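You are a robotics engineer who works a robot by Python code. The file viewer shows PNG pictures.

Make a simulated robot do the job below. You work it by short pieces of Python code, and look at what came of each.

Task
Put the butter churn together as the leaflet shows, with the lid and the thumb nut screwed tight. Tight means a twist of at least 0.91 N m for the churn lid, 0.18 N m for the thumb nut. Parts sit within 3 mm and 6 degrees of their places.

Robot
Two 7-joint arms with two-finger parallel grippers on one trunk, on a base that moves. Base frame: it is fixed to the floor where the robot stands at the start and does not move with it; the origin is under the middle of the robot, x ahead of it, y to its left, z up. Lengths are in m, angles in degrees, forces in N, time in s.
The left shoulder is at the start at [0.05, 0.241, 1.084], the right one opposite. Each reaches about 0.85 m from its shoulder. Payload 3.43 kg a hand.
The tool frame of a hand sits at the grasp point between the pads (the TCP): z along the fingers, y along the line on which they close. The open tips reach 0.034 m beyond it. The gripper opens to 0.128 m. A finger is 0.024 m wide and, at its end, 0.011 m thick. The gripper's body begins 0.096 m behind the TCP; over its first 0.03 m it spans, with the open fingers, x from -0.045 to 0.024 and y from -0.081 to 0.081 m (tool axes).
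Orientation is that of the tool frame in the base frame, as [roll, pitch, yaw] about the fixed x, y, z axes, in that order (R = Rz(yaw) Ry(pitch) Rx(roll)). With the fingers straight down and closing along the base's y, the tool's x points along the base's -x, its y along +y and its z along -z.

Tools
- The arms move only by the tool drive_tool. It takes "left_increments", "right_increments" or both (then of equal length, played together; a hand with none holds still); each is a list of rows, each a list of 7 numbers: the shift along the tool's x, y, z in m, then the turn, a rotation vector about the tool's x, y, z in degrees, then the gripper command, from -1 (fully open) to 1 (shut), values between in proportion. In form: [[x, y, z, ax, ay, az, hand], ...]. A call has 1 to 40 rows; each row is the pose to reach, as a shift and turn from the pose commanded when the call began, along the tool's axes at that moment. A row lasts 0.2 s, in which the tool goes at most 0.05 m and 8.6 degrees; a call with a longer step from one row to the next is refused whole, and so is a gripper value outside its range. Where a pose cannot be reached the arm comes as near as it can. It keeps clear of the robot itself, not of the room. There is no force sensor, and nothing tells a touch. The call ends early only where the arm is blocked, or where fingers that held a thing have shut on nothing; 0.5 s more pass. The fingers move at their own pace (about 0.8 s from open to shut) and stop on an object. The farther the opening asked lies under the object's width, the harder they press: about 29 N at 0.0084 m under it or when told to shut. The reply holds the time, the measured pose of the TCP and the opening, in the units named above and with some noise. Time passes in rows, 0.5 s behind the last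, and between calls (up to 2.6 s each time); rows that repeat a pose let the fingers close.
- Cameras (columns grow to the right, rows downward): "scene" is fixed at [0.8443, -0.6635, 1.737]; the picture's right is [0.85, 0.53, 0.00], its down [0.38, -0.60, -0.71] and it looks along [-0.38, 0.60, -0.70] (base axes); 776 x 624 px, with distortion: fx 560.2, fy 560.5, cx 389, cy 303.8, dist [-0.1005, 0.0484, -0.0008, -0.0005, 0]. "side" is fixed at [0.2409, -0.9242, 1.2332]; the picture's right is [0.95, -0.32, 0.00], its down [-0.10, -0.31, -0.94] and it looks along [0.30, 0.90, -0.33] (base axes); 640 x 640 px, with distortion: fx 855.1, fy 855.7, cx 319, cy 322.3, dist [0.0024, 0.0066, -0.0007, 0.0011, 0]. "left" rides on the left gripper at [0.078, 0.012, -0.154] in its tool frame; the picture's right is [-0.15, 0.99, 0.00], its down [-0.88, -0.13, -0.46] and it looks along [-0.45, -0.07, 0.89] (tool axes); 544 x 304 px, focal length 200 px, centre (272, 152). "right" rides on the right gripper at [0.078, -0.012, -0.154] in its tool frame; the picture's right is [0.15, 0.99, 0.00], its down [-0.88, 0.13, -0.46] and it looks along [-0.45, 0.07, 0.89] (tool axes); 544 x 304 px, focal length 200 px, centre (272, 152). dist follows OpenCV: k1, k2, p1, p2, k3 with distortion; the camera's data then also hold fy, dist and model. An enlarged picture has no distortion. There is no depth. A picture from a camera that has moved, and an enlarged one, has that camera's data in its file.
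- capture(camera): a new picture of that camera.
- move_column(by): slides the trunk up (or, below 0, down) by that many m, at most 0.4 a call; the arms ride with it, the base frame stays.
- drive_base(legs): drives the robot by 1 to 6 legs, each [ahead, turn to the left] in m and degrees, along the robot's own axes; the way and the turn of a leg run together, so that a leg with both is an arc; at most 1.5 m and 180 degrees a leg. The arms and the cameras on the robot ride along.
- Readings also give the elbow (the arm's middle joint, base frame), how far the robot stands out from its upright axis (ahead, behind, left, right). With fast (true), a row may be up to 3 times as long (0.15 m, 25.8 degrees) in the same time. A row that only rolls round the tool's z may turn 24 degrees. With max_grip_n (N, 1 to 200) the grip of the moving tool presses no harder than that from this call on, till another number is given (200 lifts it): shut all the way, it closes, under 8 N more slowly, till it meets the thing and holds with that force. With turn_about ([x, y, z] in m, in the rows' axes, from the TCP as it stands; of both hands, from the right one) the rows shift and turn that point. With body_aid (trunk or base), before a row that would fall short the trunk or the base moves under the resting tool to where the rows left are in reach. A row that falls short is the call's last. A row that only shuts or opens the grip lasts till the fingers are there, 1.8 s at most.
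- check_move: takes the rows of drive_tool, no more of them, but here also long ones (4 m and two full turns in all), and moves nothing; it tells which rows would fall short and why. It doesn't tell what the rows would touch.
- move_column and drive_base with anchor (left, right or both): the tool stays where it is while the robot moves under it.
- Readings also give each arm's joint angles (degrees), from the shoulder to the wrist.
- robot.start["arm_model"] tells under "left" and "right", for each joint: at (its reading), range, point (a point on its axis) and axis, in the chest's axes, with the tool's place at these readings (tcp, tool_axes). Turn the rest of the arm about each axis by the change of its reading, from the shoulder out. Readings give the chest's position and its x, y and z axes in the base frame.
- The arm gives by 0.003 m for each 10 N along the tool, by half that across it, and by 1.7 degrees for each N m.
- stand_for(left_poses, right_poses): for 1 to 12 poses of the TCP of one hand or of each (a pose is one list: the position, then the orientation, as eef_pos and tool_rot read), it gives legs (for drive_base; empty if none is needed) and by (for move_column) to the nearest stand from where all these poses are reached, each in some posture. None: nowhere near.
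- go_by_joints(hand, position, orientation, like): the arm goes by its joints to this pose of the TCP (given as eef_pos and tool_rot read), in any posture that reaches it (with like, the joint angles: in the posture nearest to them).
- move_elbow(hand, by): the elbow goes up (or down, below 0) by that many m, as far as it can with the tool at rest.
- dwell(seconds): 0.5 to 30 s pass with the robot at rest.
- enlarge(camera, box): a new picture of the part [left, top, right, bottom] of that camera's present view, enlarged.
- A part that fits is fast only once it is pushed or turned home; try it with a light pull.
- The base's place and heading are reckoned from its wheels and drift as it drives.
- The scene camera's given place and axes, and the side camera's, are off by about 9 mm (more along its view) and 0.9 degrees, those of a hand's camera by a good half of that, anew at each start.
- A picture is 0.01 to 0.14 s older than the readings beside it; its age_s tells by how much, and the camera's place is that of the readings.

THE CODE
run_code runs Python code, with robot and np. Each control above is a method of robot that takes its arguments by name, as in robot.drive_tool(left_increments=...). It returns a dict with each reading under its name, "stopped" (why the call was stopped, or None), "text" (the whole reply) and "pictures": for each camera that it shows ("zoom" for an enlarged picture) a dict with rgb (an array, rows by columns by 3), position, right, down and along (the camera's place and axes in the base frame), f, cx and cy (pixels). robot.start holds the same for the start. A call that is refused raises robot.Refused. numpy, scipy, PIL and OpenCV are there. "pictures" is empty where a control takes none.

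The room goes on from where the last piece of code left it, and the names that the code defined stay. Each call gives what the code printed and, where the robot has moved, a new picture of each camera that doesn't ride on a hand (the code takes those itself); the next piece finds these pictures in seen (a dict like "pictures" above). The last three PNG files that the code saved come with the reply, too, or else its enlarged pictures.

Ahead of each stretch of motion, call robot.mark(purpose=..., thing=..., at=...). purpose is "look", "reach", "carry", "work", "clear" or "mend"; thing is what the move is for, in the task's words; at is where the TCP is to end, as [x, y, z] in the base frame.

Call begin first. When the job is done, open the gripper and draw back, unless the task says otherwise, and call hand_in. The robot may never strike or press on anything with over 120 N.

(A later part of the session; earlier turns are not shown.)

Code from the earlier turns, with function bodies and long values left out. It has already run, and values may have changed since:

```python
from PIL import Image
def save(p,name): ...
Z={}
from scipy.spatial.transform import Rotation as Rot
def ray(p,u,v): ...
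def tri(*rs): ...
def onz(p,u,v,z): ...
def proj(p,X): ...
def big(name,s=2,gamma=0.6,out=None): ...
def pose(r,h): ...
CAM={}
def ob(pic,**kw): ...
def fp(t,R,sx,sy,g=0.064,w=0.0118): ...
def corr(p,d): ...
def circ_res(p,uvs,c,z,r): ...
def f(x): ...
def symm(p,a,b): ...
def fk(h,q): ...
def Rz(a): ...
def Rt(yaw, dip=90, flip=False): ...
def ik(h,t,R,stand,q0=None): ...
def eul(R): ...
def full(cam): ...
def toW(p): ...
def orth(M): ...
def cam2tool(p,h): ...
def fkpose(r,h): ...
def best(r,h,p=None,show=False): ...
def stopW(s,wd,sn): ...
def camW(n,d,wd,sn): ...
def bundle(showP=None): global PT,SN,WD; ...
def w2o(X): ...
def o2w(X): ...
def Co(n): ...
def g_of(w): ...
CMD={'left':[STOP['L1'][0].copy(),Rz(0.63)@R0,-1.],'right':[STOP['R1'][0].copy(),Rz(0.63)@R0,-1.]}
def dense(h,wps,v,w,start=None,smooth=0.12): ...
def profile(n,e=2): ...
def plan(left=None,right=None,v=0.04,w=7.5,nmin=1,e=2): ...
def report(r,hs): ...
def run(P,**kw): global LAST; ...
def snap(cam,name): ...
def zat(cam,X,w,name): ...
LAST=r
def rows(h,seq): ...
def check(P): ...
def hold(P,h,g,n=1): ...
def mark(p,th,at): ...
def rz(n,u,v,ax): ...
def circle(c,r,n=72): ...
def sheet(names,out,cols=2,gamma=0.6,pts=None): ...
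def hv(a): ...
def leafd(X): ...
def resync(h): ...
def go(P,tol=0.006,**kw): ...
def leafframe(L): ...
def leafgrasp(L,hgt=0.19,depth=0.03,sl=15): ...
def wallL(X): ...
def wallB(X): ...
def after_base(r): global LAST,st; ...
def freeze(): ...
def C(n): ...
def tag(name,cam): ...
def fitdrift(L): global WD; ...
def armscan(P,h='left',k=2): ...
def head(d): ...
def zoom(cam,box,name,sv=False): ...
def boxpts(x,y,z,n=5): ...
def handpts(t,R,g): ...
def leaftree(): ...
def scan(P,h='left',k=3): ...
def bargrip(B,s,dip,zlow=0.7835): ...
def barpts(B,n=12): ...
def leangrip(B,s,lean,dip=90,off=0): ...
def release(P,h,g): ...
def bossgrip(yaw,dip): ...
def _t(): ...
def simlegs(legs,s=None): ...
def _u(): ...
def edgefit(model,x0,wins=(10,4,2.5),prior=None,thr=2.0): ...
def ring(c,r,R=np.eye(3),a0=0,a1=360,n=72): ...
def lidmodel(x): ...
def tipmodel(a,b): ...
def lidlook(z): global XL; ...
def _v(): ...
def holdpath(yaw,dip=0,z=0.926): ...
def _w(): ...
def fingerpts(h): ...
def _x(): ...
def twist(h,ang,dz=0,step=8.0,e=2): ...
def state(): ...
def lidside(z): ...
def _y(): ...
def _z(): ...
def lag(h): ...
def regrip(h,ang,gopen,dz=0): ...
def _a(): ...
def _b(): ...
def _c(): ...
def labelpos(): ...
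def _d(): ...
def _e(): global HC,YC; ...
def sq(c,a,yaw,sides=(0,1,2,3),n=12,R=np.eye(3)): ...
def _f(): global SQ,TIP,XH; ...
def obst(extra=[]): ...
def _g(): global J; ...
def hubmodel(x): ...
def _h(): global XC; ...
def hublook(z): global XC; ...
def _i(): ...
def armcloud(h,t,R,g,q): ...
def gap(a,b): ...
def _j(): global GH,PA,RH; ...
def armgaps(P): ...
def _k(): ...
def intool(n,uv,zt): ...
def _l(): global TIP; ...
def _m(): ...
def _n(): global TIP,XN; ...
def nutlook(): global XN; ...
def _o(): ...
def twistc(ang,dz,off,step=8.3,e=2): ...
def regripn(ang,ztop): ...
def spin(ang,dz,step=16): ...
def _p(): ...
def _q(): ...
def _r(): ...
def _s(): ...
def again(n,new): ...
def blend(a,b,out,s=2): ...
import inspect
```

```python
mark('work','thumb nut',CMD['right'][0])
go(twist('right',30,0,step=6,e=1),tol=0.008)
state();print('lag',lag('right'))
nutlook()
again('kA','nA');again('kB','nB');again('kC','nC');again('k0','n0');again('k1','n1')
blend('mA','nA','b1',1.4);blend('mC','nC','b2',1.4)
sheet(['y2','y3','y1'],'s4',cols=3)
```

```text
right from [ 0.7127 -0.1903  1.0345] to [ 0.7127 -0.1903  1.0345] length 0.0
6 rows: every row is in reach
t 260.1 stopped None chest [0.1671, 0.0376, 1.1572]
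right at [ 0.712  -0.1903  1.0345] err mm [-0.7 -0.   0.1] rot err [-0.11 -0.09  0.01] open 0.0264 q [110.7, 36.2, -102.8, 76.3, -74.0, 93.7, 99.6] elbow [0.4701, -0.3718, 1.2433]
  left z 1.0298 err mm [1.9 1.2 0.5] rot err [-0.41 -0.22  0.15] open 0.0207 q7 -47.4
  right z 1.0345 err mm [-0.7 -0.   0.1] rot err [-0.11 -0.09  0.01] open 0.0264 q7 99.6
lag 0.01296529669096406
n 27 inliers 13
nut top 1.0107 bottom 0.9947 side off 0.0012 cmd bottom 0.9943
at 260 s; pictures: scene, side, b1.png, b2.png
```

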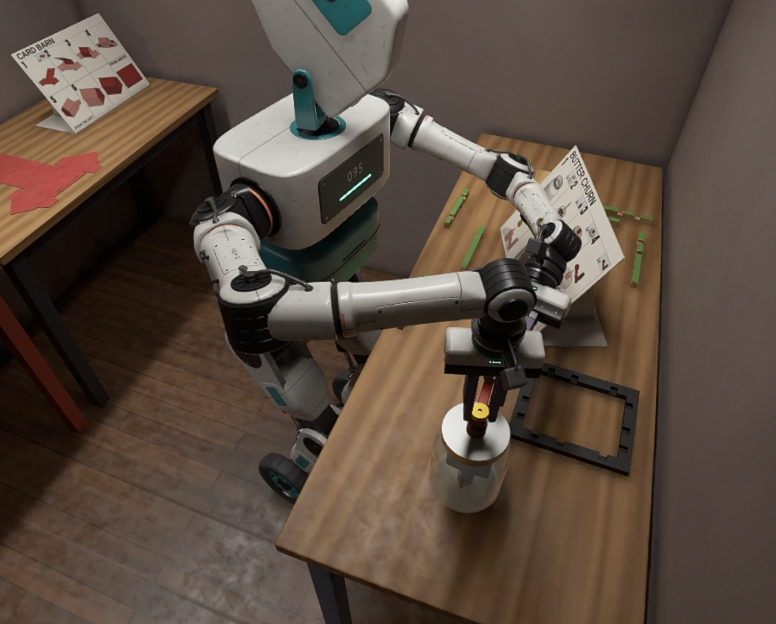

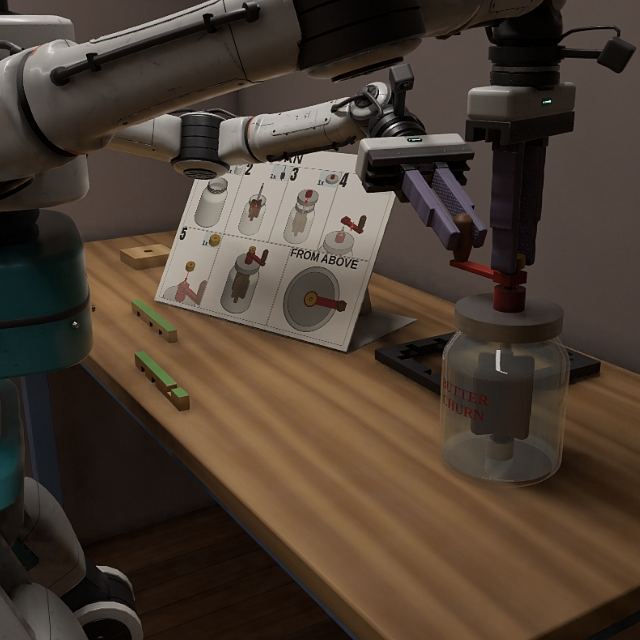

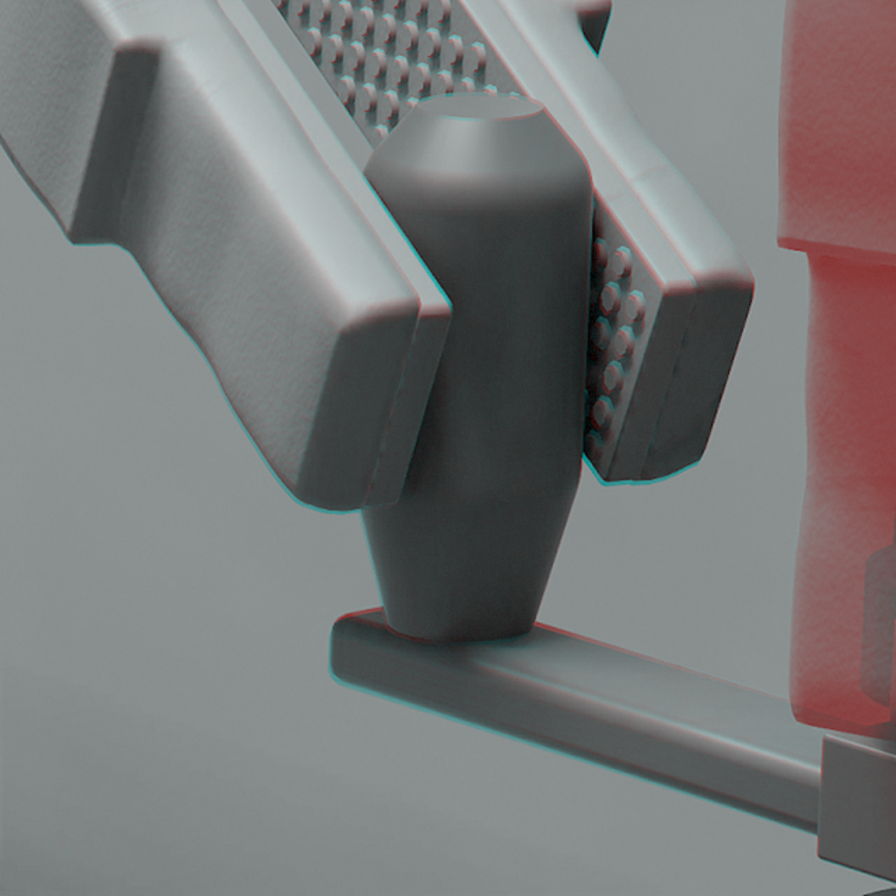

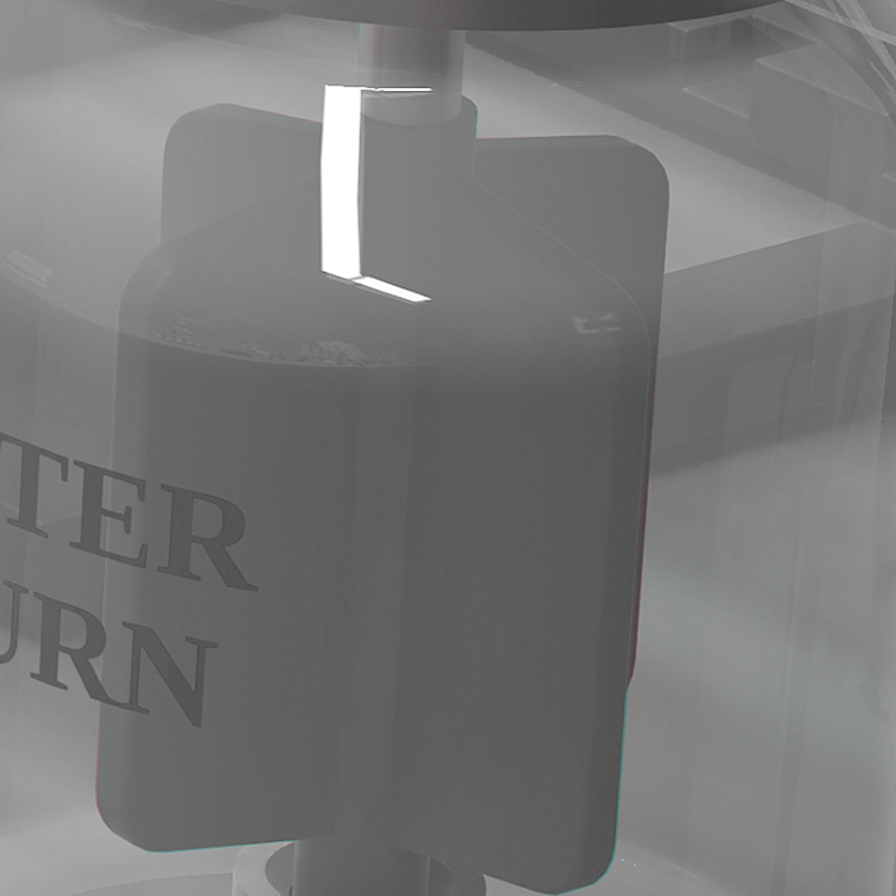

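```python
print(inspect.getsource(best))
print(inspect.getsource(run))
sheet(['y2','y3','y1'],'s5',cols=3)
zoom('left',[240,85,290,113],'y4')
big('y4') if False else None
sheet(['y4'],'s6',cols=1)
print([k for k in Z][-40:])
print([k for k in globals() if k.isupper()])
```

```text
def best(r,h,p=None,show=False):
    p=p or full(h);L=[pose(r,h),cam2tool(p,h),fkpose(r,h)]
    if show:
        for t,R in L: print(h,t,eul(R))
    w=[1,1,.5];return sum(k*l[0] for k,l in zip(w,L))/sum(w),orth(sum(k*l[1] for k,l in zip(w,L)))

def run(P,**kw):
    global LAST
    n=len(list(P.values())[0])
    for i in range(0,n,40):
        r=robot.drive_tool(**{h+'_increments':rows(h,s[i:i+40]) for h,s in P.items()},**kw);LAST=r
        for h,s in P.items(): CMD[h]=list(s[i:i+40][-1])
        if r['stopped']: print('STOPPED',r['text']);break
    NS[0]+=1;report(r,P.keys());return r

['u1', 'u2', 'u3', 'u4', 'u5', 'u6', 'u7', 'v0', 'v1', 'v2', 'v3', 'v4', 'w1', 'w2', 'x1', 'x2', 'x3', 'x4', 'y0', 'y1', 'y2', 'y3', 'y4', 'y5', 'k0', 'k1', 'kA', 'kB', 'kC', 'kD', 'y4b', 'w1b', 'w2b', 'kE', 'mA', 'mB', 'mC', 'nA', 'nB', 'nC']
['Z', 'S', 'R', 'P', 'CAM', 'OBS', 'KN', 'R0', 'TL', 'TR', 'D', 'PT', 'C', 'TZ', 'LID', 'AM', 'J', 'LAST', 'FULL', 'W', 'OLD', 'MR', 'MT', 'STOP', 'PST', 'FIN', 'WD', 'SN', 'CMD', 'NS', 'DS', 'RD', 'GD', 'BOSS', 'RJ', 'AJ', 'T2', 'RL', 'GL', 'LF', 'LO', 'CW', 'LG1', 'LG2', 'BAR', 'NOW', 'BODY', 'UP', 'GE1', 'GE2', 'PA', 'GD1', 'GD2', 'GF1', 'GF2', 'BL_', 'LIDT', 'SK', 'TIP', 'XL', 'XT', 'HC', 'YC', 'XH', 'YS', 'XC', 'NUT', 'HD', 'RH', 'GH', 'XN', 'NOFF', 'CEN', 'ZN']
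at 260 s; pictures: s6.png
```

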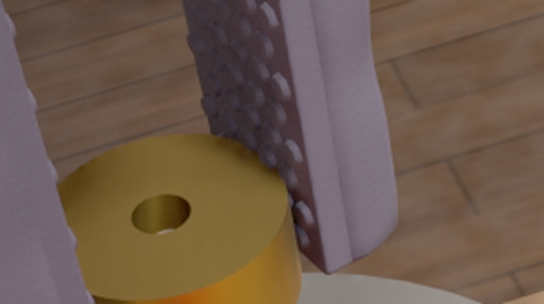

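```python
import os
print(os.getcwd(), [f for f in os.listdir('.') if f.endswith('.png')][-20:])
sheet(['y2','y3','y1'],'s7',cols=3)
```

```text
/workdir/runs/start0 ['fl_scene.png', 'b0.png', 'dash_scene.png', 'crank_side.png', 'l5.png', 'm3.png', 'f_side.png', 'b3.png', 'frameR_side.png', 'lid_l.png', 'frameL_side.png', 'b1.png', 'u1.png', 'n0.png', 'b_3.png', 'nut_side.png', 'dtop_scene.png', 'b.png', 'frame_scene.png', 'e1.png']
at 260 s; pictures: none, as the robot has not moved
```

```python
sheet(['y2','y3','y1','y4'],'s8',cols=2)
```

```text
at 260 s; pictures: s8.png
```

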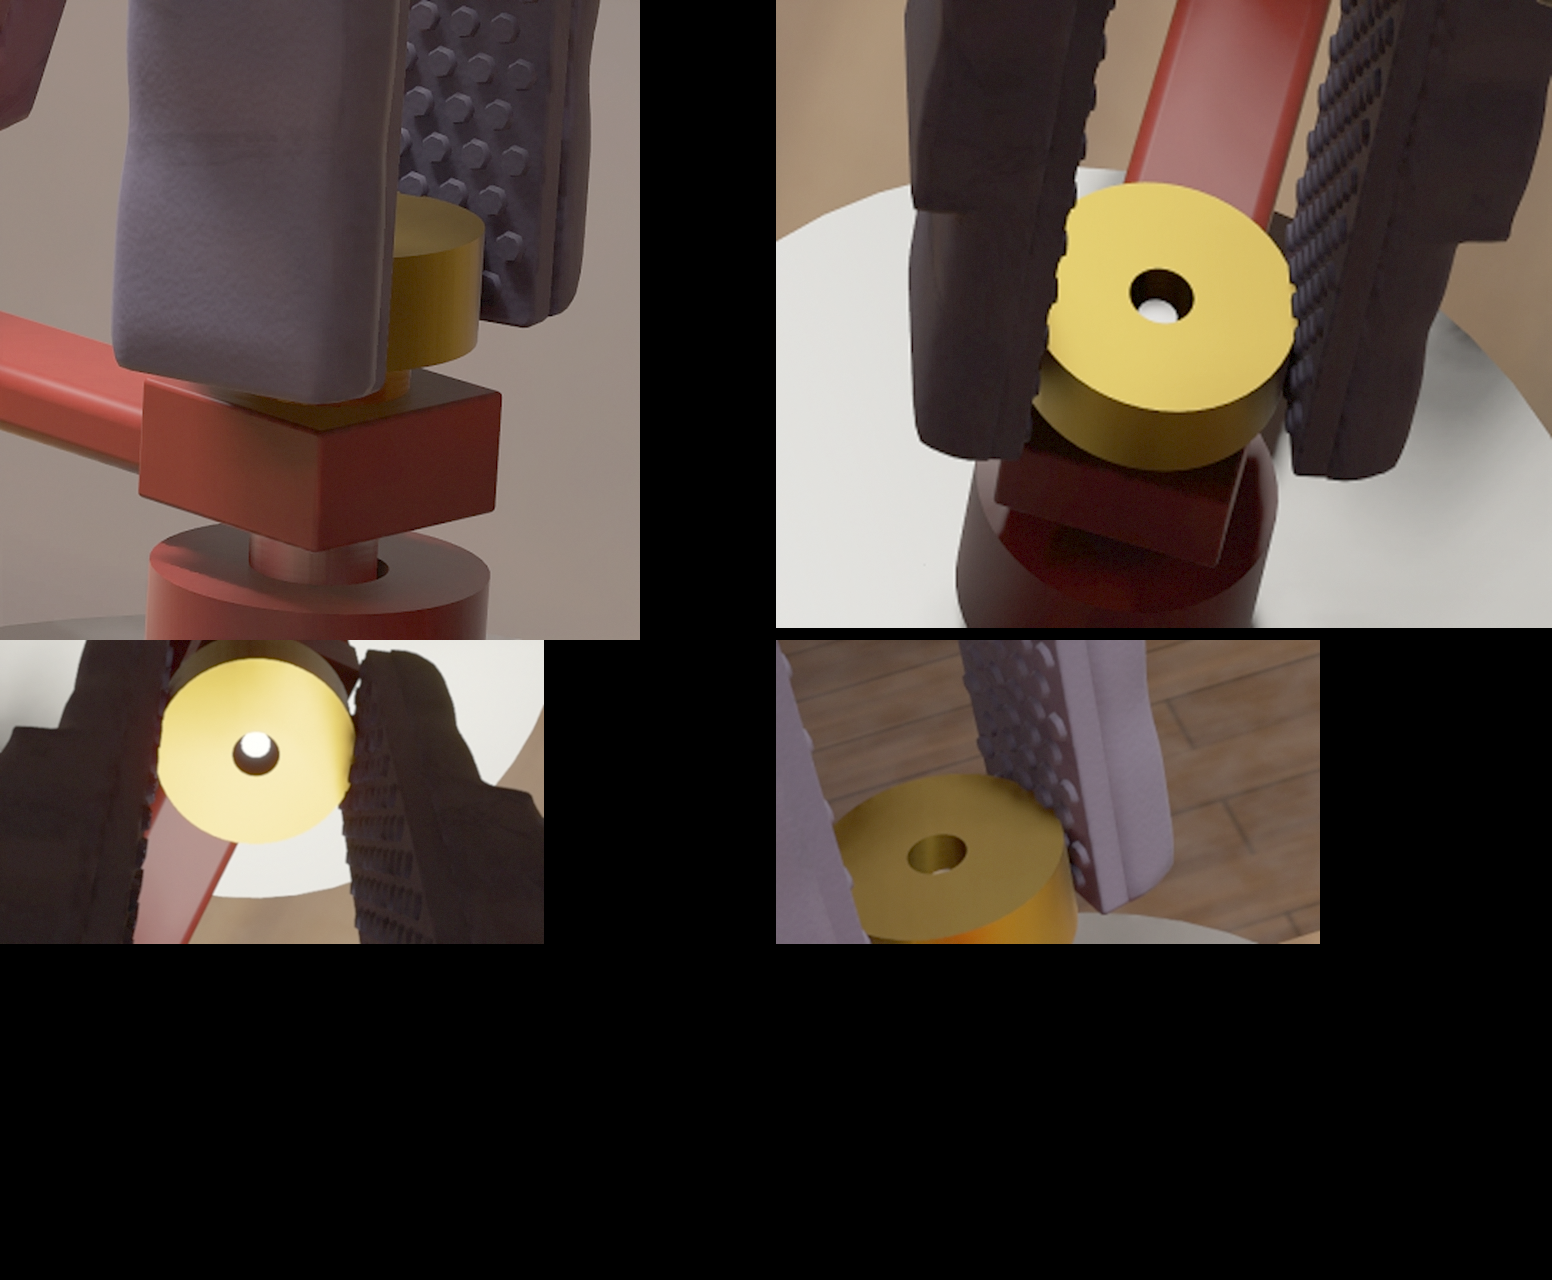

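```python
print(CMD['right'][2],CMD['left'][2])
def avgzoom(cam,box,name,n=4):
    ps=[zoom(cam,box,name) for _ in range(n)]
    Z[name]=dict(ps[-1]);Z[name]['rgb']=np.mean([p['rgb'].astype(np.float32) for p in ps],0)
    return ps
ps=avgzoom('side',[480,235,540,295],'r1')
print([ (round(p['f'],1),round(p['cx'],1),round(p['cy'],1)) for p in ps])
ps=avgzoom('scene',[458,395,502,430],'r2')
ps=avgzoom('right',[250,122,296,148],'r3')
ps=avgzoom('left',[235,92,290,123],'r4')
sheet(['r1','r2','r3','r4'],'s9',cols=2)
def camlag(h,n=20):
    L=[];T=[]
    for _ in range(n):
        t,R=cam2tool(full(h),h);L.append(Rot.from_matrix(R@CMD[h][1].T).as_rotvec(degrees=True));T.append((t-CMD[h][0])*1000)
    print(h,'rot',np.mean(L,0).round(3),np.std(L,0).round(3),'pos',np.mean(T,0).round(2),np.std(T,0).round(2))
camlag('right',8);camlag('left',8)
```

```text
1 1
[(9126.9, -1716.7, 930.1), (9126.9, -1716.7, 930.1), (9126.9, -1716.7, 930.1), (9126.9, -1716.7, 930.1)]
right rot [-0.069 -0.003  0.009] [0. 0. 0.] pos [-1.06  0.31  0.65] [0. 0. 0.]
left rot [-0.382 -0.165  0.166] [0. 0. 0.] pos [ 1.01  1.74 -0.1 ] [0. 0. 0.]
at 260 s; pictures: s9.png
```

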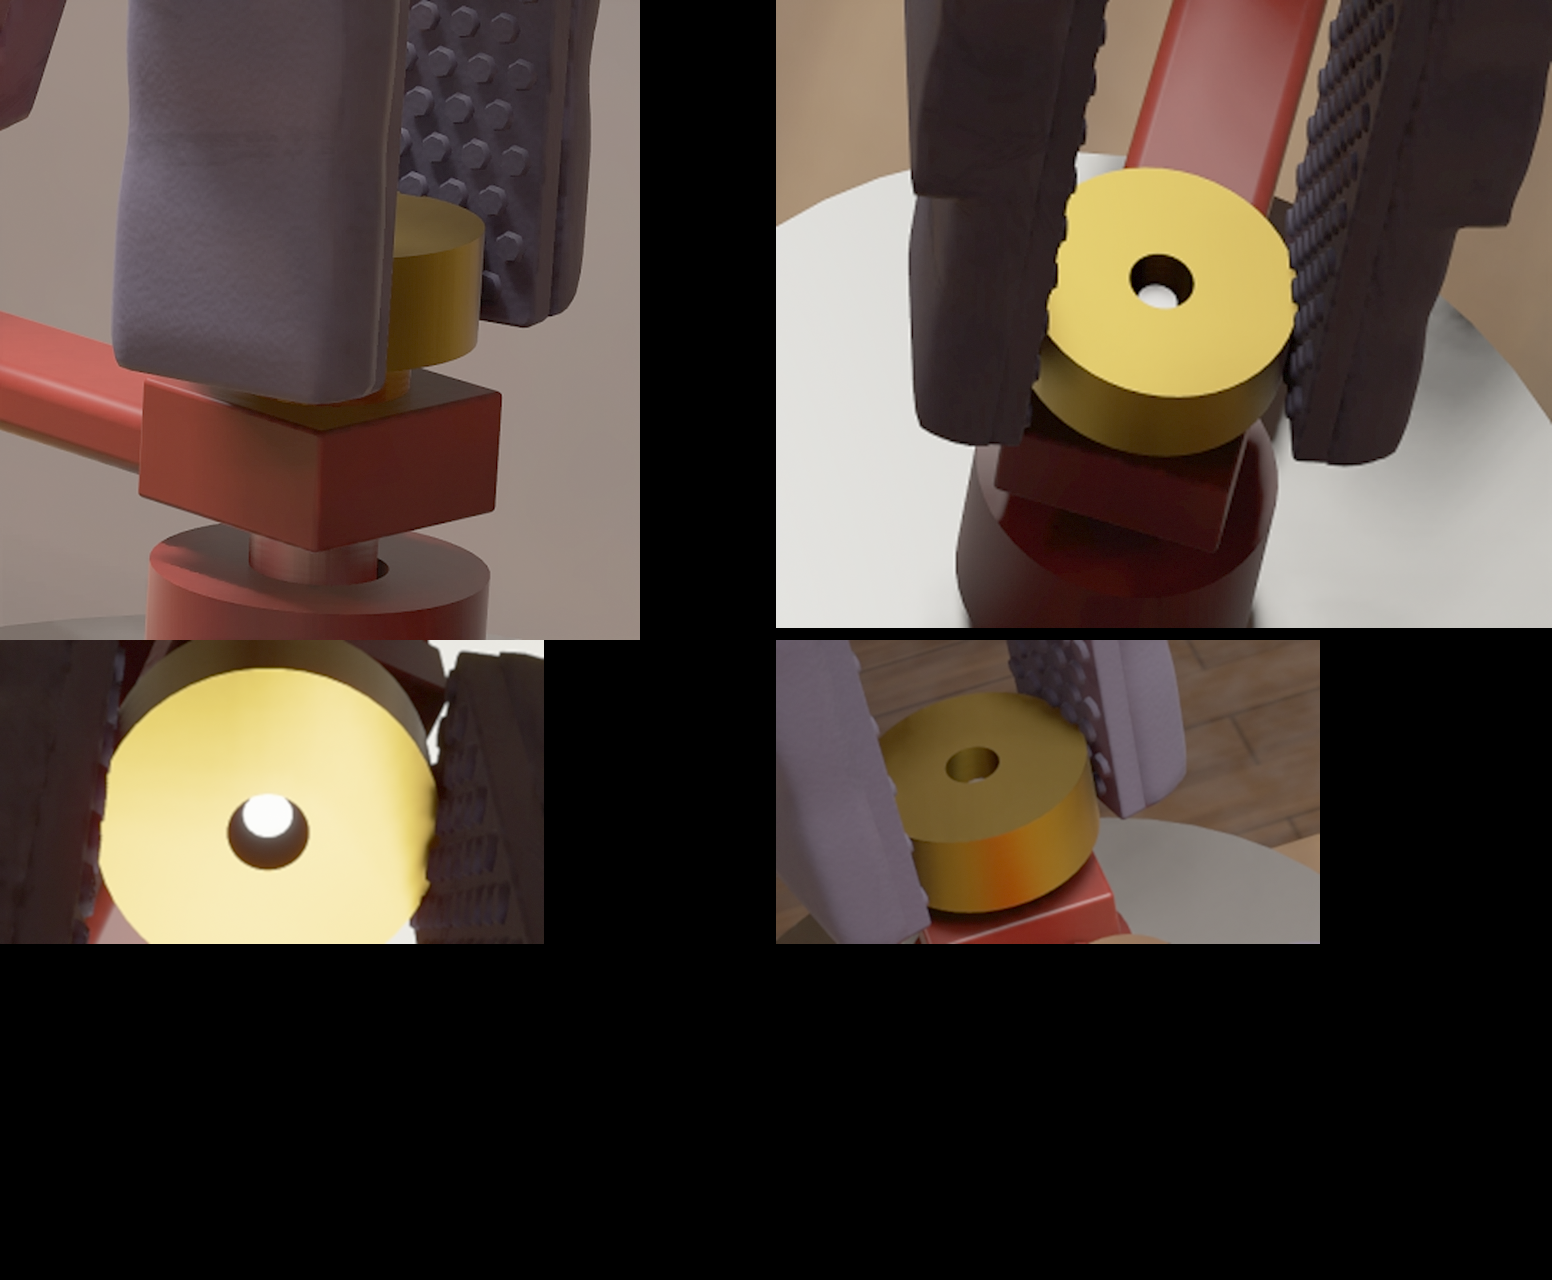

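```python
P=twist('right',56,0,step=8,e=1)
print(armgaps(P))
mark('work','thumb nut',CMD['right'][0])
go(P,tol=0.008,max_grip_n=200)
state();print('lag',lag('right'))
avgzoom('side',[480,235,540,295],'t1',1);avgzoom('scene',[458,395,502,430],'t2',1);avgzoom('right',[250,122,296,148],'t3',1);avgzoom('left',[235,92,290,123],'t4',1)
again('kA','oA')
sheet(['t1','t2','t3','t4'],'s9',cols=2)
blend('r1','t1','b1',1.8);blend('nA','oA','b2',1.4)
```

```text
arm gaps [0.04, 0.043, 0.045, 0.046, 0.044, 0.041, 0.039, 0.037]
jar gaps [0.008, 0.008, 0.008, 0.008, 0.007, 0.007, 0.007, 0.007]
([0.04, 0.043, 0.045, 0.046, 0.044, 0.041, 0.039, 0.037], [0.008, 0.008, 0.008, 0.008, 0.007, 0.007, 0.007, 0.007])
right from [ 0.7127 -0.1903  1.0345] to [ 0.7127 -0.1903  1.0345] length 0.0
8 rows: every row is in reach
t 262.0 stopped None chest [0.1671, 0.0376, 1.1574]
right at [ 0.7127 -0.1891  1.0344] err mm [ 0.   1.2 -0.1] rot err [ 0.15  0.22 -0.02] open 0.0267 q [113.5, 35.6, -107.5, 76.1, -70.6, 91.5, 154.8] elbow [0.4678, -0.3647, 1.2586]
  left z 1.0296 err mm [2.  1.  0.3] rot err [-0.35 -0.15  0.25] open 0.0207 q7 -47.2
  right z 1.0344 err mm [ 0.   1.2 -0.1] rot err [ 0.15  0.22 -0.02] open 0.0267 q7 154.8
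lag -0.01649119506159584
at 262 s; pictures: scene, side, s9.png, b1.png, b2.png
```

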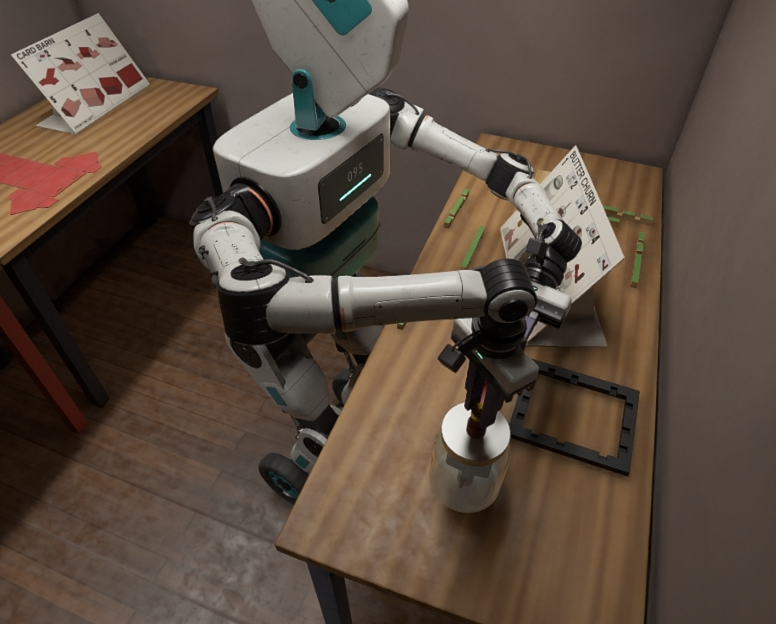

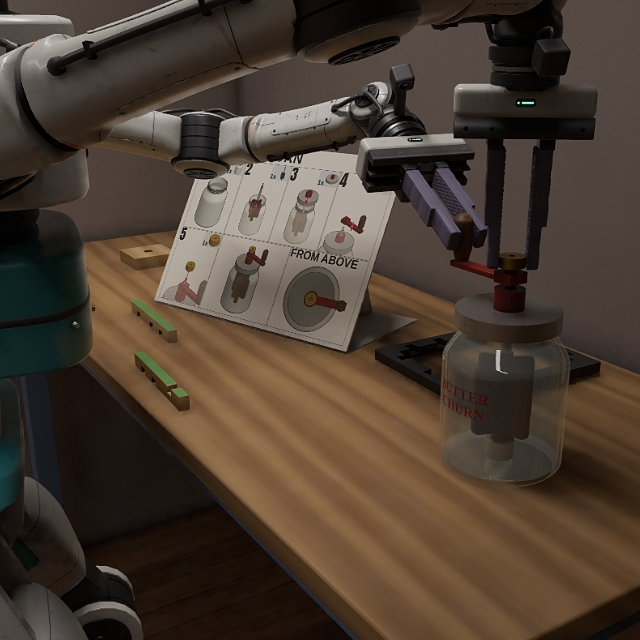

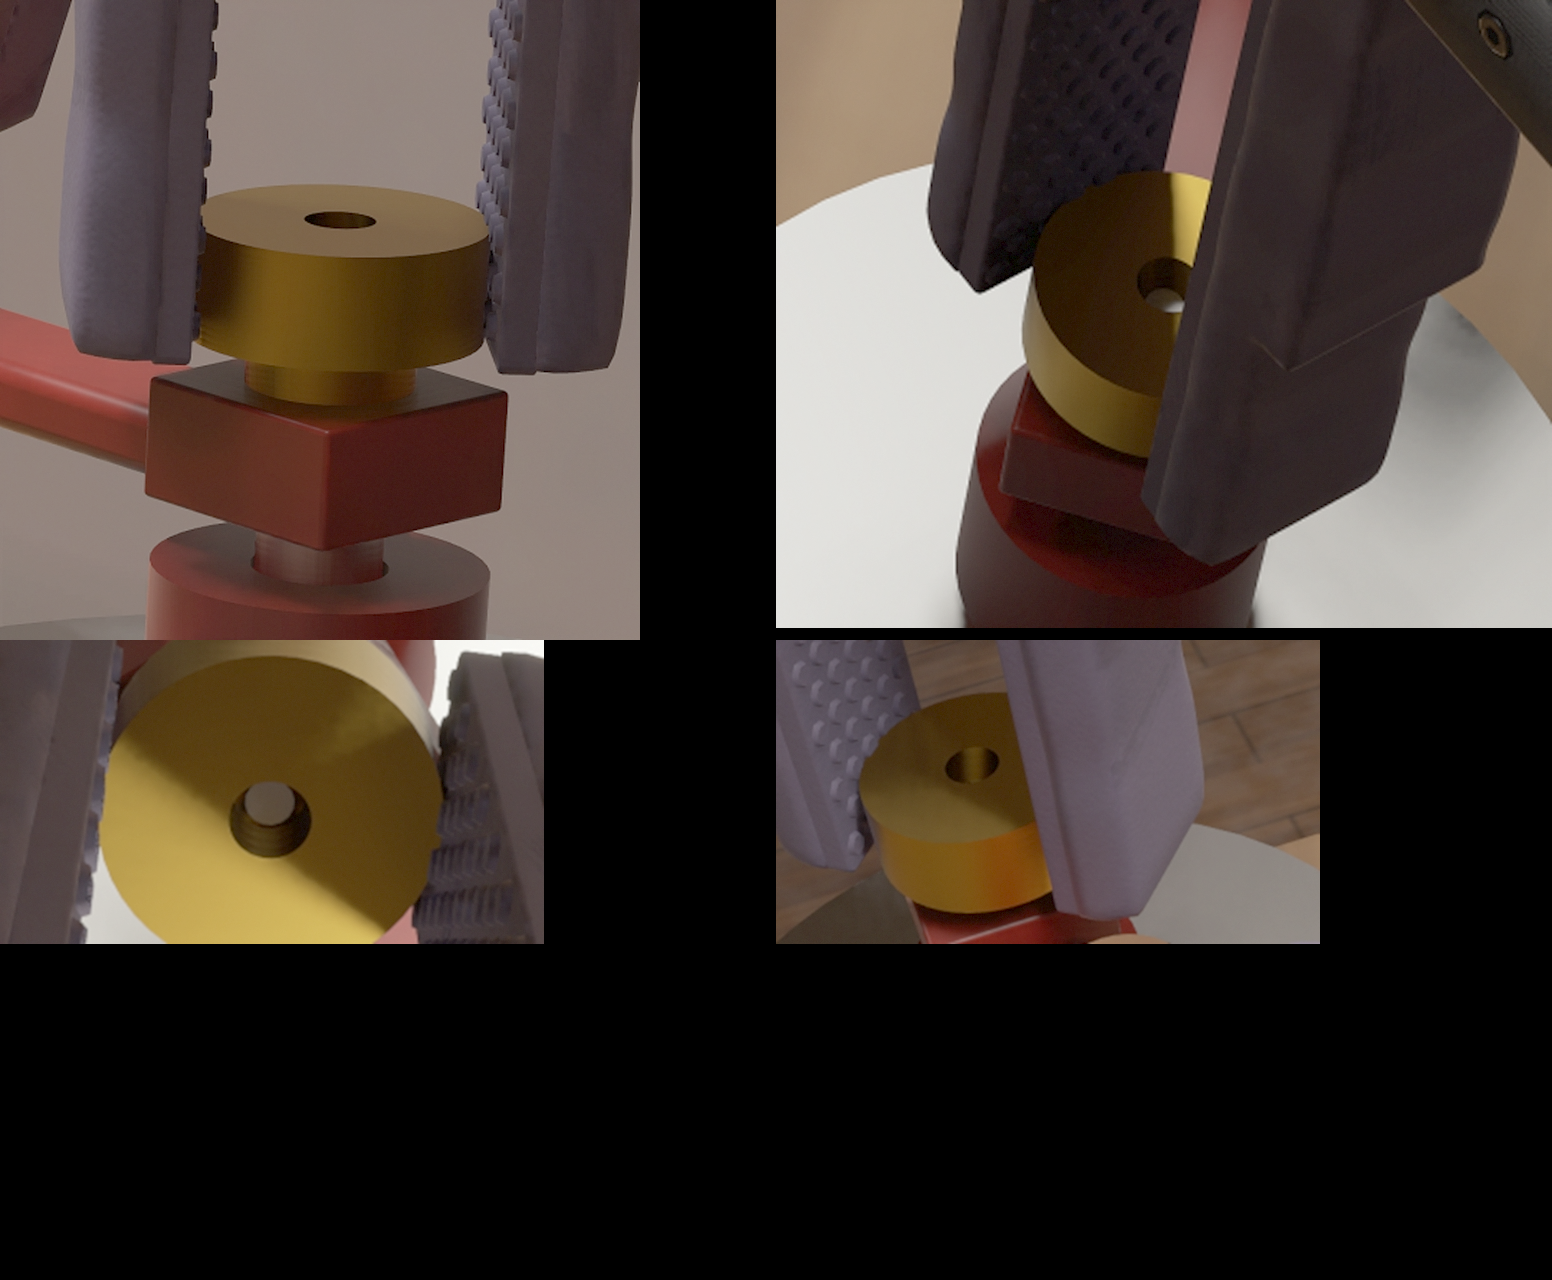

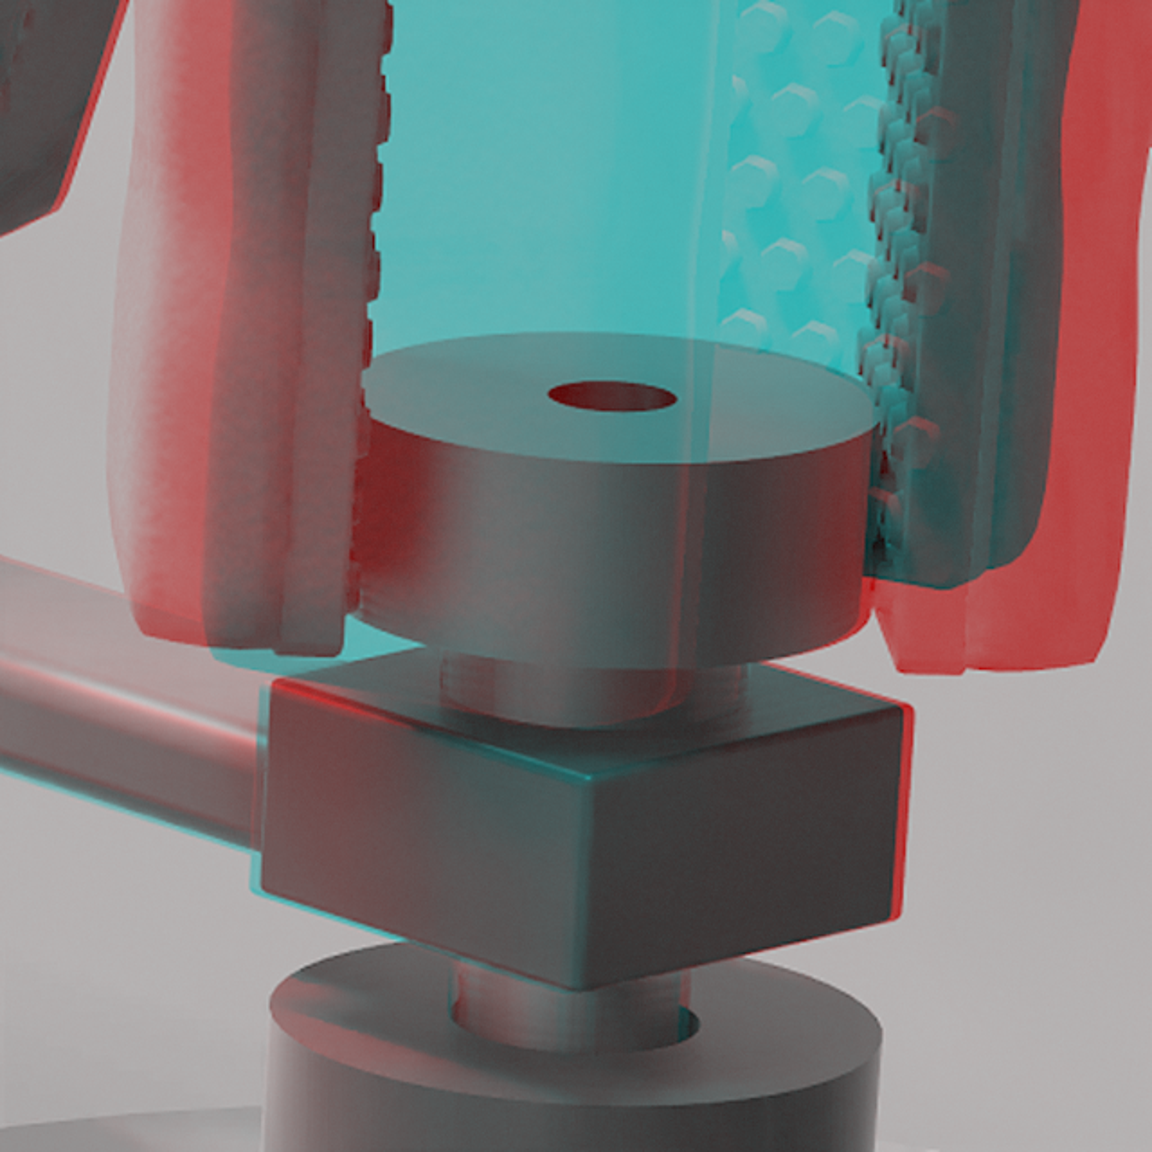

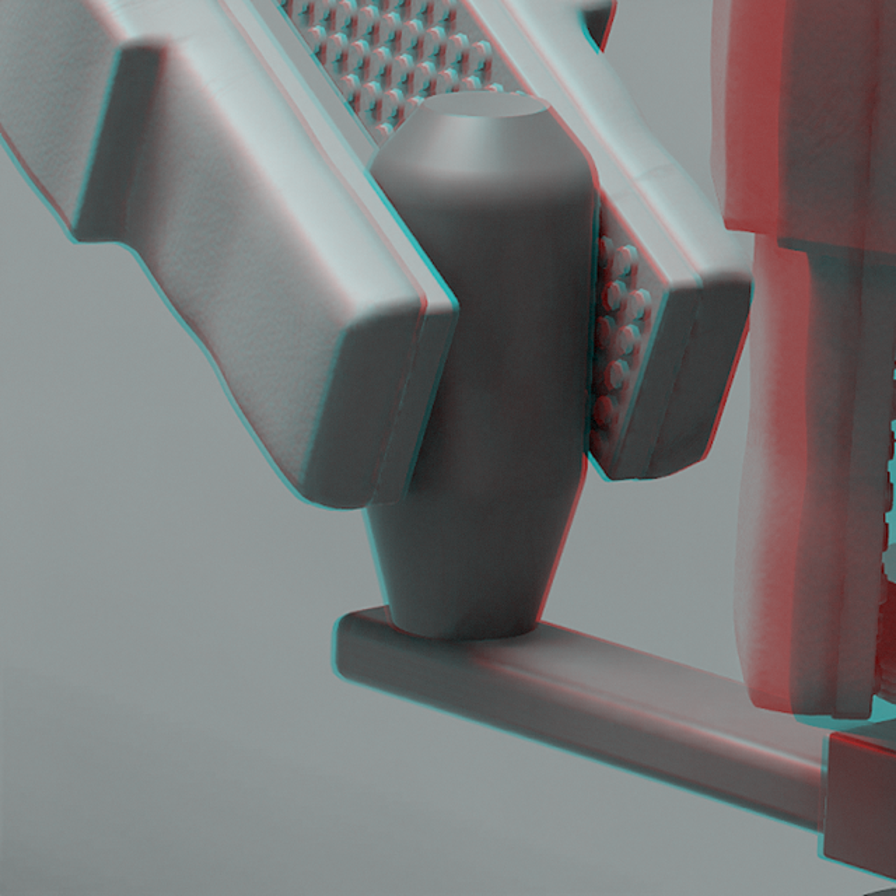

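```python
from scipy.ndimage import gaussian_filter, map_coordinates
def edge_y(n,x,y0,w=6,hw=4):
    I=(Z[n]['rgb']/255.)**0.8
    ys=np.arange(y0-w,y0+w+.01,0.05)
    G=0
    for c in range(3):
        g=gaussian_filter(I[...,c],(1.2,2.0),order=(1,0))
        G=G+map_coordinates(g,[ys,np.full_like(ys,x)],order=3)**2
    return ys[np.argmax(G)]
def edge_x(n,y,x0,w=9):
    I=(Z[n]['rgb']/255.)**0.8
    xs=np.arange(x0-w,x0+w+.01,0.05);G=0
    for c in range(3):
        g=gaussian_filter(I[...,c],(2.0,1.2),order=(0,1))
        G=G+map_coordinates(g,[np.full_like(xs,y),xs],order=3)**2
    return xs[np.argmax(G)]
def cmpside(a,b):
    dx=np.mean([edge_x(b,y,501)-edge_x(a,y,501) for y in (420,440,460)]);print('dx hub',dx)
    for name,pts in dict(hub_backtop=[(460,381),(475,385),(490,389)],hub_frontbot=[(440,523),(460,518),(480,513)],hub_leftbot=[(150,497),(170,503),(190,509)],hub_fronttop=[(420,409),(450,403),(480,396)],nut_fronttop=[(405,255),(420,253),(440,249),(455,245),(470,240)],nut_frontbot=[(430,363),(445,359),(460,355)],nut_backtop=[(410,193),(425,196),(440,200),(455,205)]).items():
        d=[edge_y(b,x+dx,y)-edge_y(a,x,y) for x,y in pts];print(name,np.round(d,2),'at',[round(edge_y(a,x,y),1) for x,y in pts])
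cmpside('r1','t1')
```

```text
dx hub 6.1666666666680685
hub_backtop [-0.45 -0.55 -0.5 ] at [np.float64(379.5), np.float64(384.0), np.float64(388.5)]
hub_frontbot [-0.65 -0.8  -0.75] at [np.float64(523.6), np.float64(518.9), np.float64(514.2)]
hub_leftbot [-0.95 -1.   -0.85] at [np.float64(499.5), np.float64(506.0), np.float64(512.5)]
hub_fronttop [-0.6  -0.3  -0.65] at [np.float64(407.9), np.float64(401.2), np.float64(394.8)]
nut_fronttop [-0.85 -0.75 -0.65 -0.7  -0.15] at [np.float64(256.2), np.float64(254.5), np.float64(251.2), np.float64(247.7), np.float64(242.0)]
nut_frontbot [-0.95 -0.8  -0.75] at [np.float64(365.8), np.float64(362.2), np.float64(357.0)]
nut_backtop [-2.55 -0.75 -0.45 -0.5 ] at [np.float64(194.9), np.float64(196.1), np.float64(199.6), np.float64(204.3)]
at 262 s; pictures: none, as the robot has not moved
```

```python
def refs(s):
    zoom('side',[515,20,585,90],s+'D');zoom('side',[480,235,540,295],s+'B');again('kA',s+'A');again('kC',s+'C')
    zoom('side',[360,120,440,200],s+'G')
    Z[s+'0']=full('right');tag(s+'0','right');Z[s+'1']=full('left');tag(s+'1','left')
refs('pa')
mark('clear','thumb nut',CMD['right'][0])
t0,R_,g_=CMD['right']
go({'right':[[t0,R_,g_of(0.038)]]},tol=0.008)
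state();refs('pb')
blend('paA','pbA','b1',1.4);blend('paD','pbD','b2',1.4);blend('paB','pbB','b3',1.4)
```

```text
right from [ 0.7127 -0.1903  1.0345] to [ 0.7127 -0.1903  1.0345] length 0.0
1 rows: every row is in reach
t 262.8 stopped None chest [0.1672, 0.0375, 1.1575]
right at [ 0.7126 -0.1906  1.0347] err mm [-0.1 -0.3  0.2] rot err [ 0.24  0.24 -0.16] open 0.0378 q [113.5, 35.6, -107.5, 76.0, -70.6, 91.5, 154.8] elbow [0.4678, -0.3647, 1.2586]
  left z 1.0292 err mm [ 1.6  0.7 -0.1] rot err [-0.49 -0.13  0.14] open 0.0207 q7 -47.3
  right z 1.0347 err mm [-0.1 -0.3  0.2] rot err [ 0.24  0.24 -0.16] open 0.0378 q7 154.8
at 263 s; pictures: scene, side, b1.png, b2.png, b3.png
```

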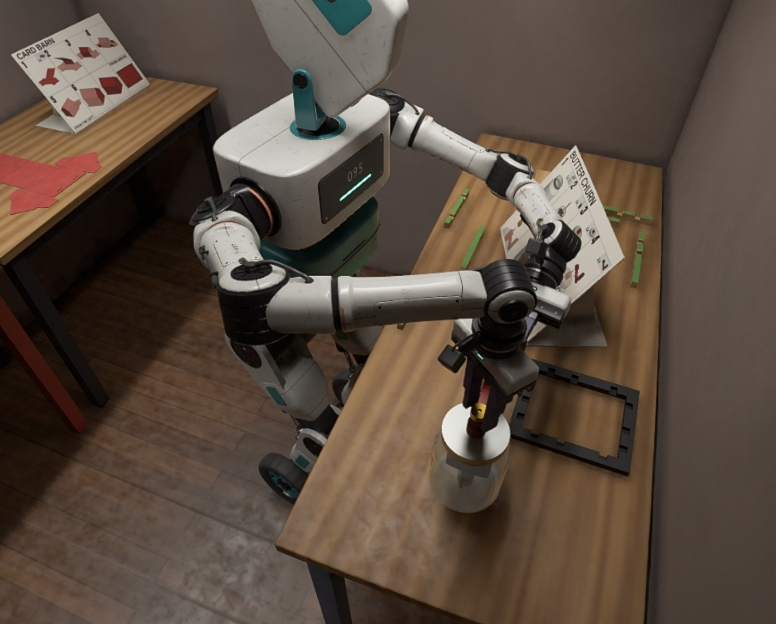

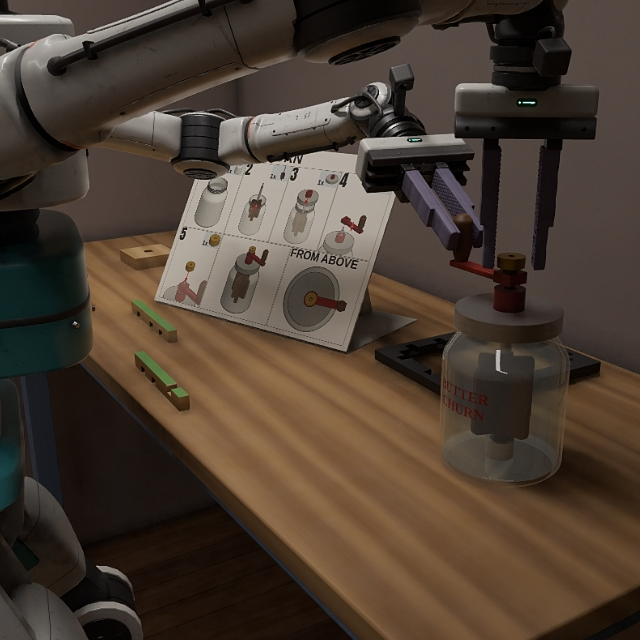

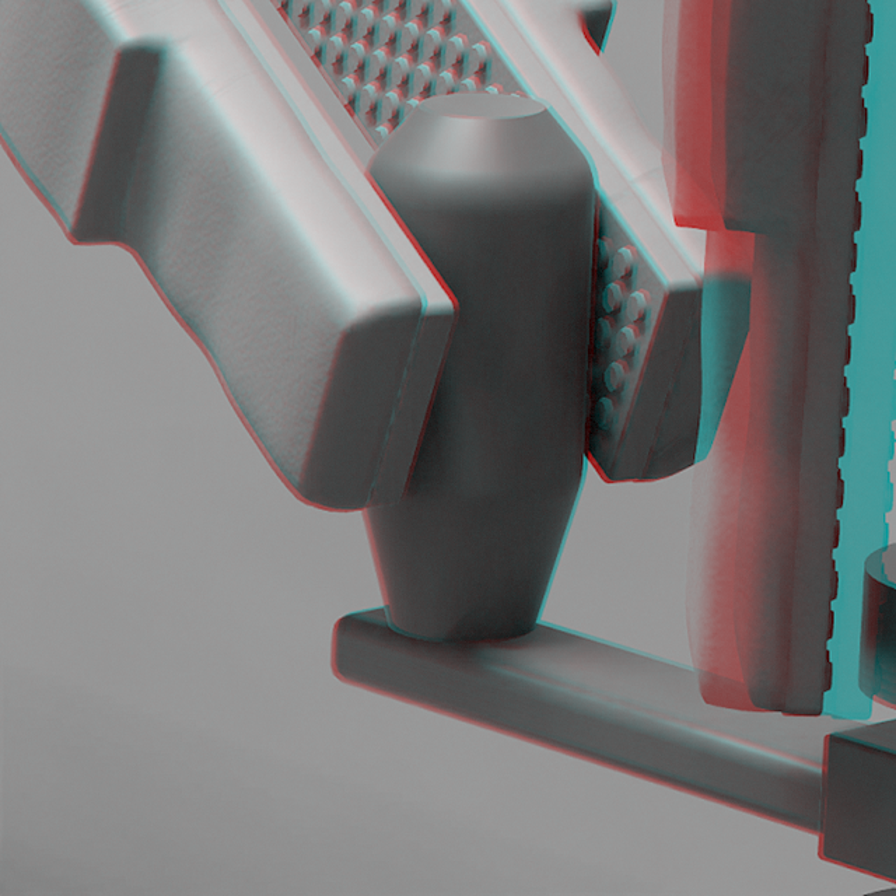

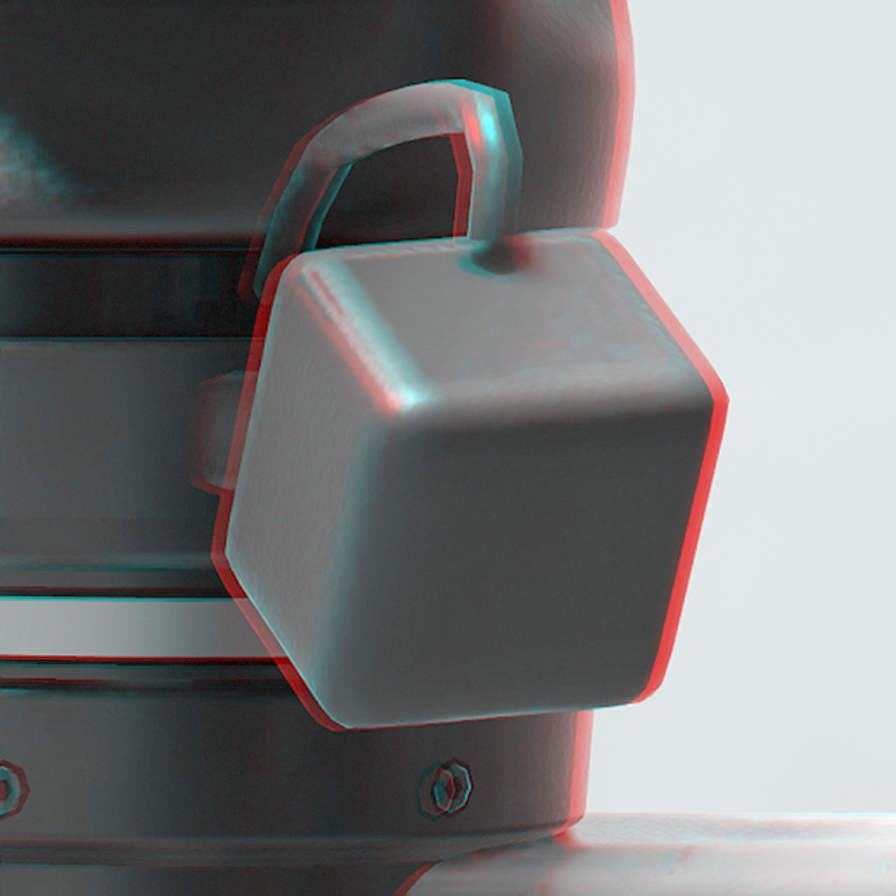

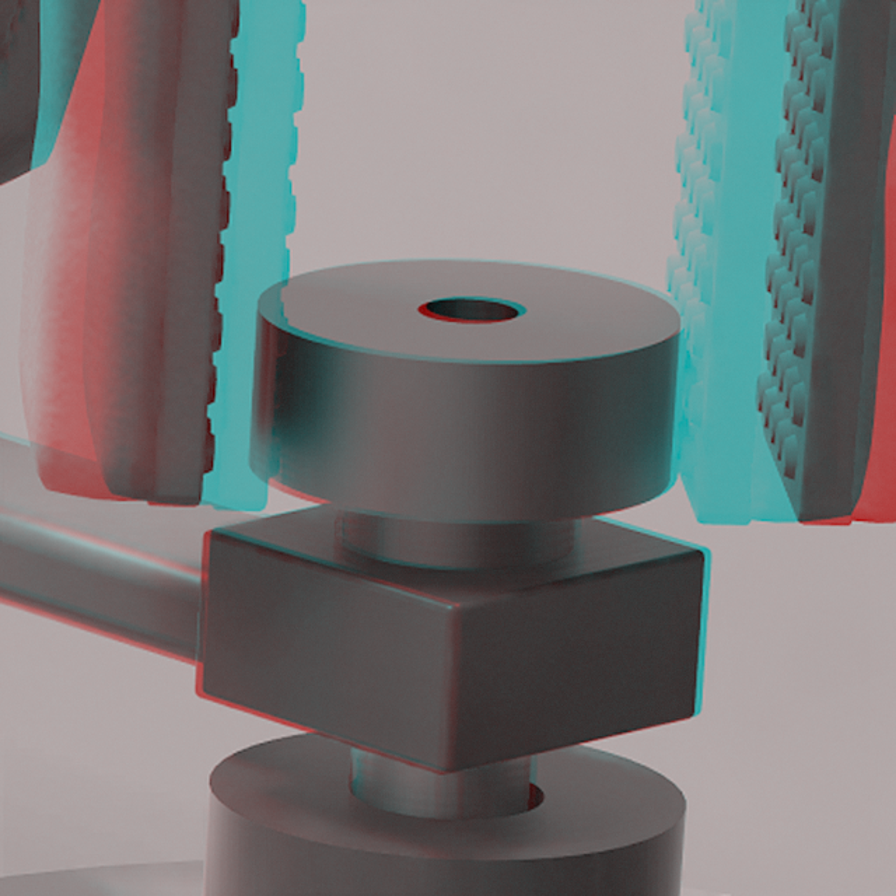

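```python
def hp(n,box,s1=0.8,s2=5):
    I=np.log((Z[n]['rgb'][...,:2].astype(float)).mean(2)+3)
    H=gaussian_filter(I,s1)-gaussian_filter(I,s2)
    return H[box[1]:box[3],box[0]:box[2]]
def showhp(items,out,k=6000,s=2,cols=2):
    ims=[np.clip(128+k*hp(n,b),0,255).astype(np.uint8) for n,b in items]
    h=max(i.shape[0] for i in ims);w=max(i.shape[1] for i in ims)
    A=np.zeros((h*((len(ims)+cols-1)//cols),w*cols),np.uint8)
    for j,i in enumerate(ims): A[(j//cols)*h:(j//cols)*h+i.shape[0],(j%cols)*w:(j%cols)*w+i.shape[1]]=i
    Image.fromarray(A).resize((int(A.shape[1]*s),int(A.shape[0]*s)),Image.BICUBIC).save(out+'.png')
bx=(170,170,510,420)
showhp([('r1',bx),('t1',bx),('paB',bx),('pbB',bx)],'h1')
showhp([('r4',(60,30,360,290)),('t4',(60,30,360,290)),('r3',(110,20,430,300)),('t3',(110,10,430,290))],'h2')
blend('nC','paC','b1',1.4)
```

```text
at 263 s; pictures: h1.png, h2.png, b1.png
```

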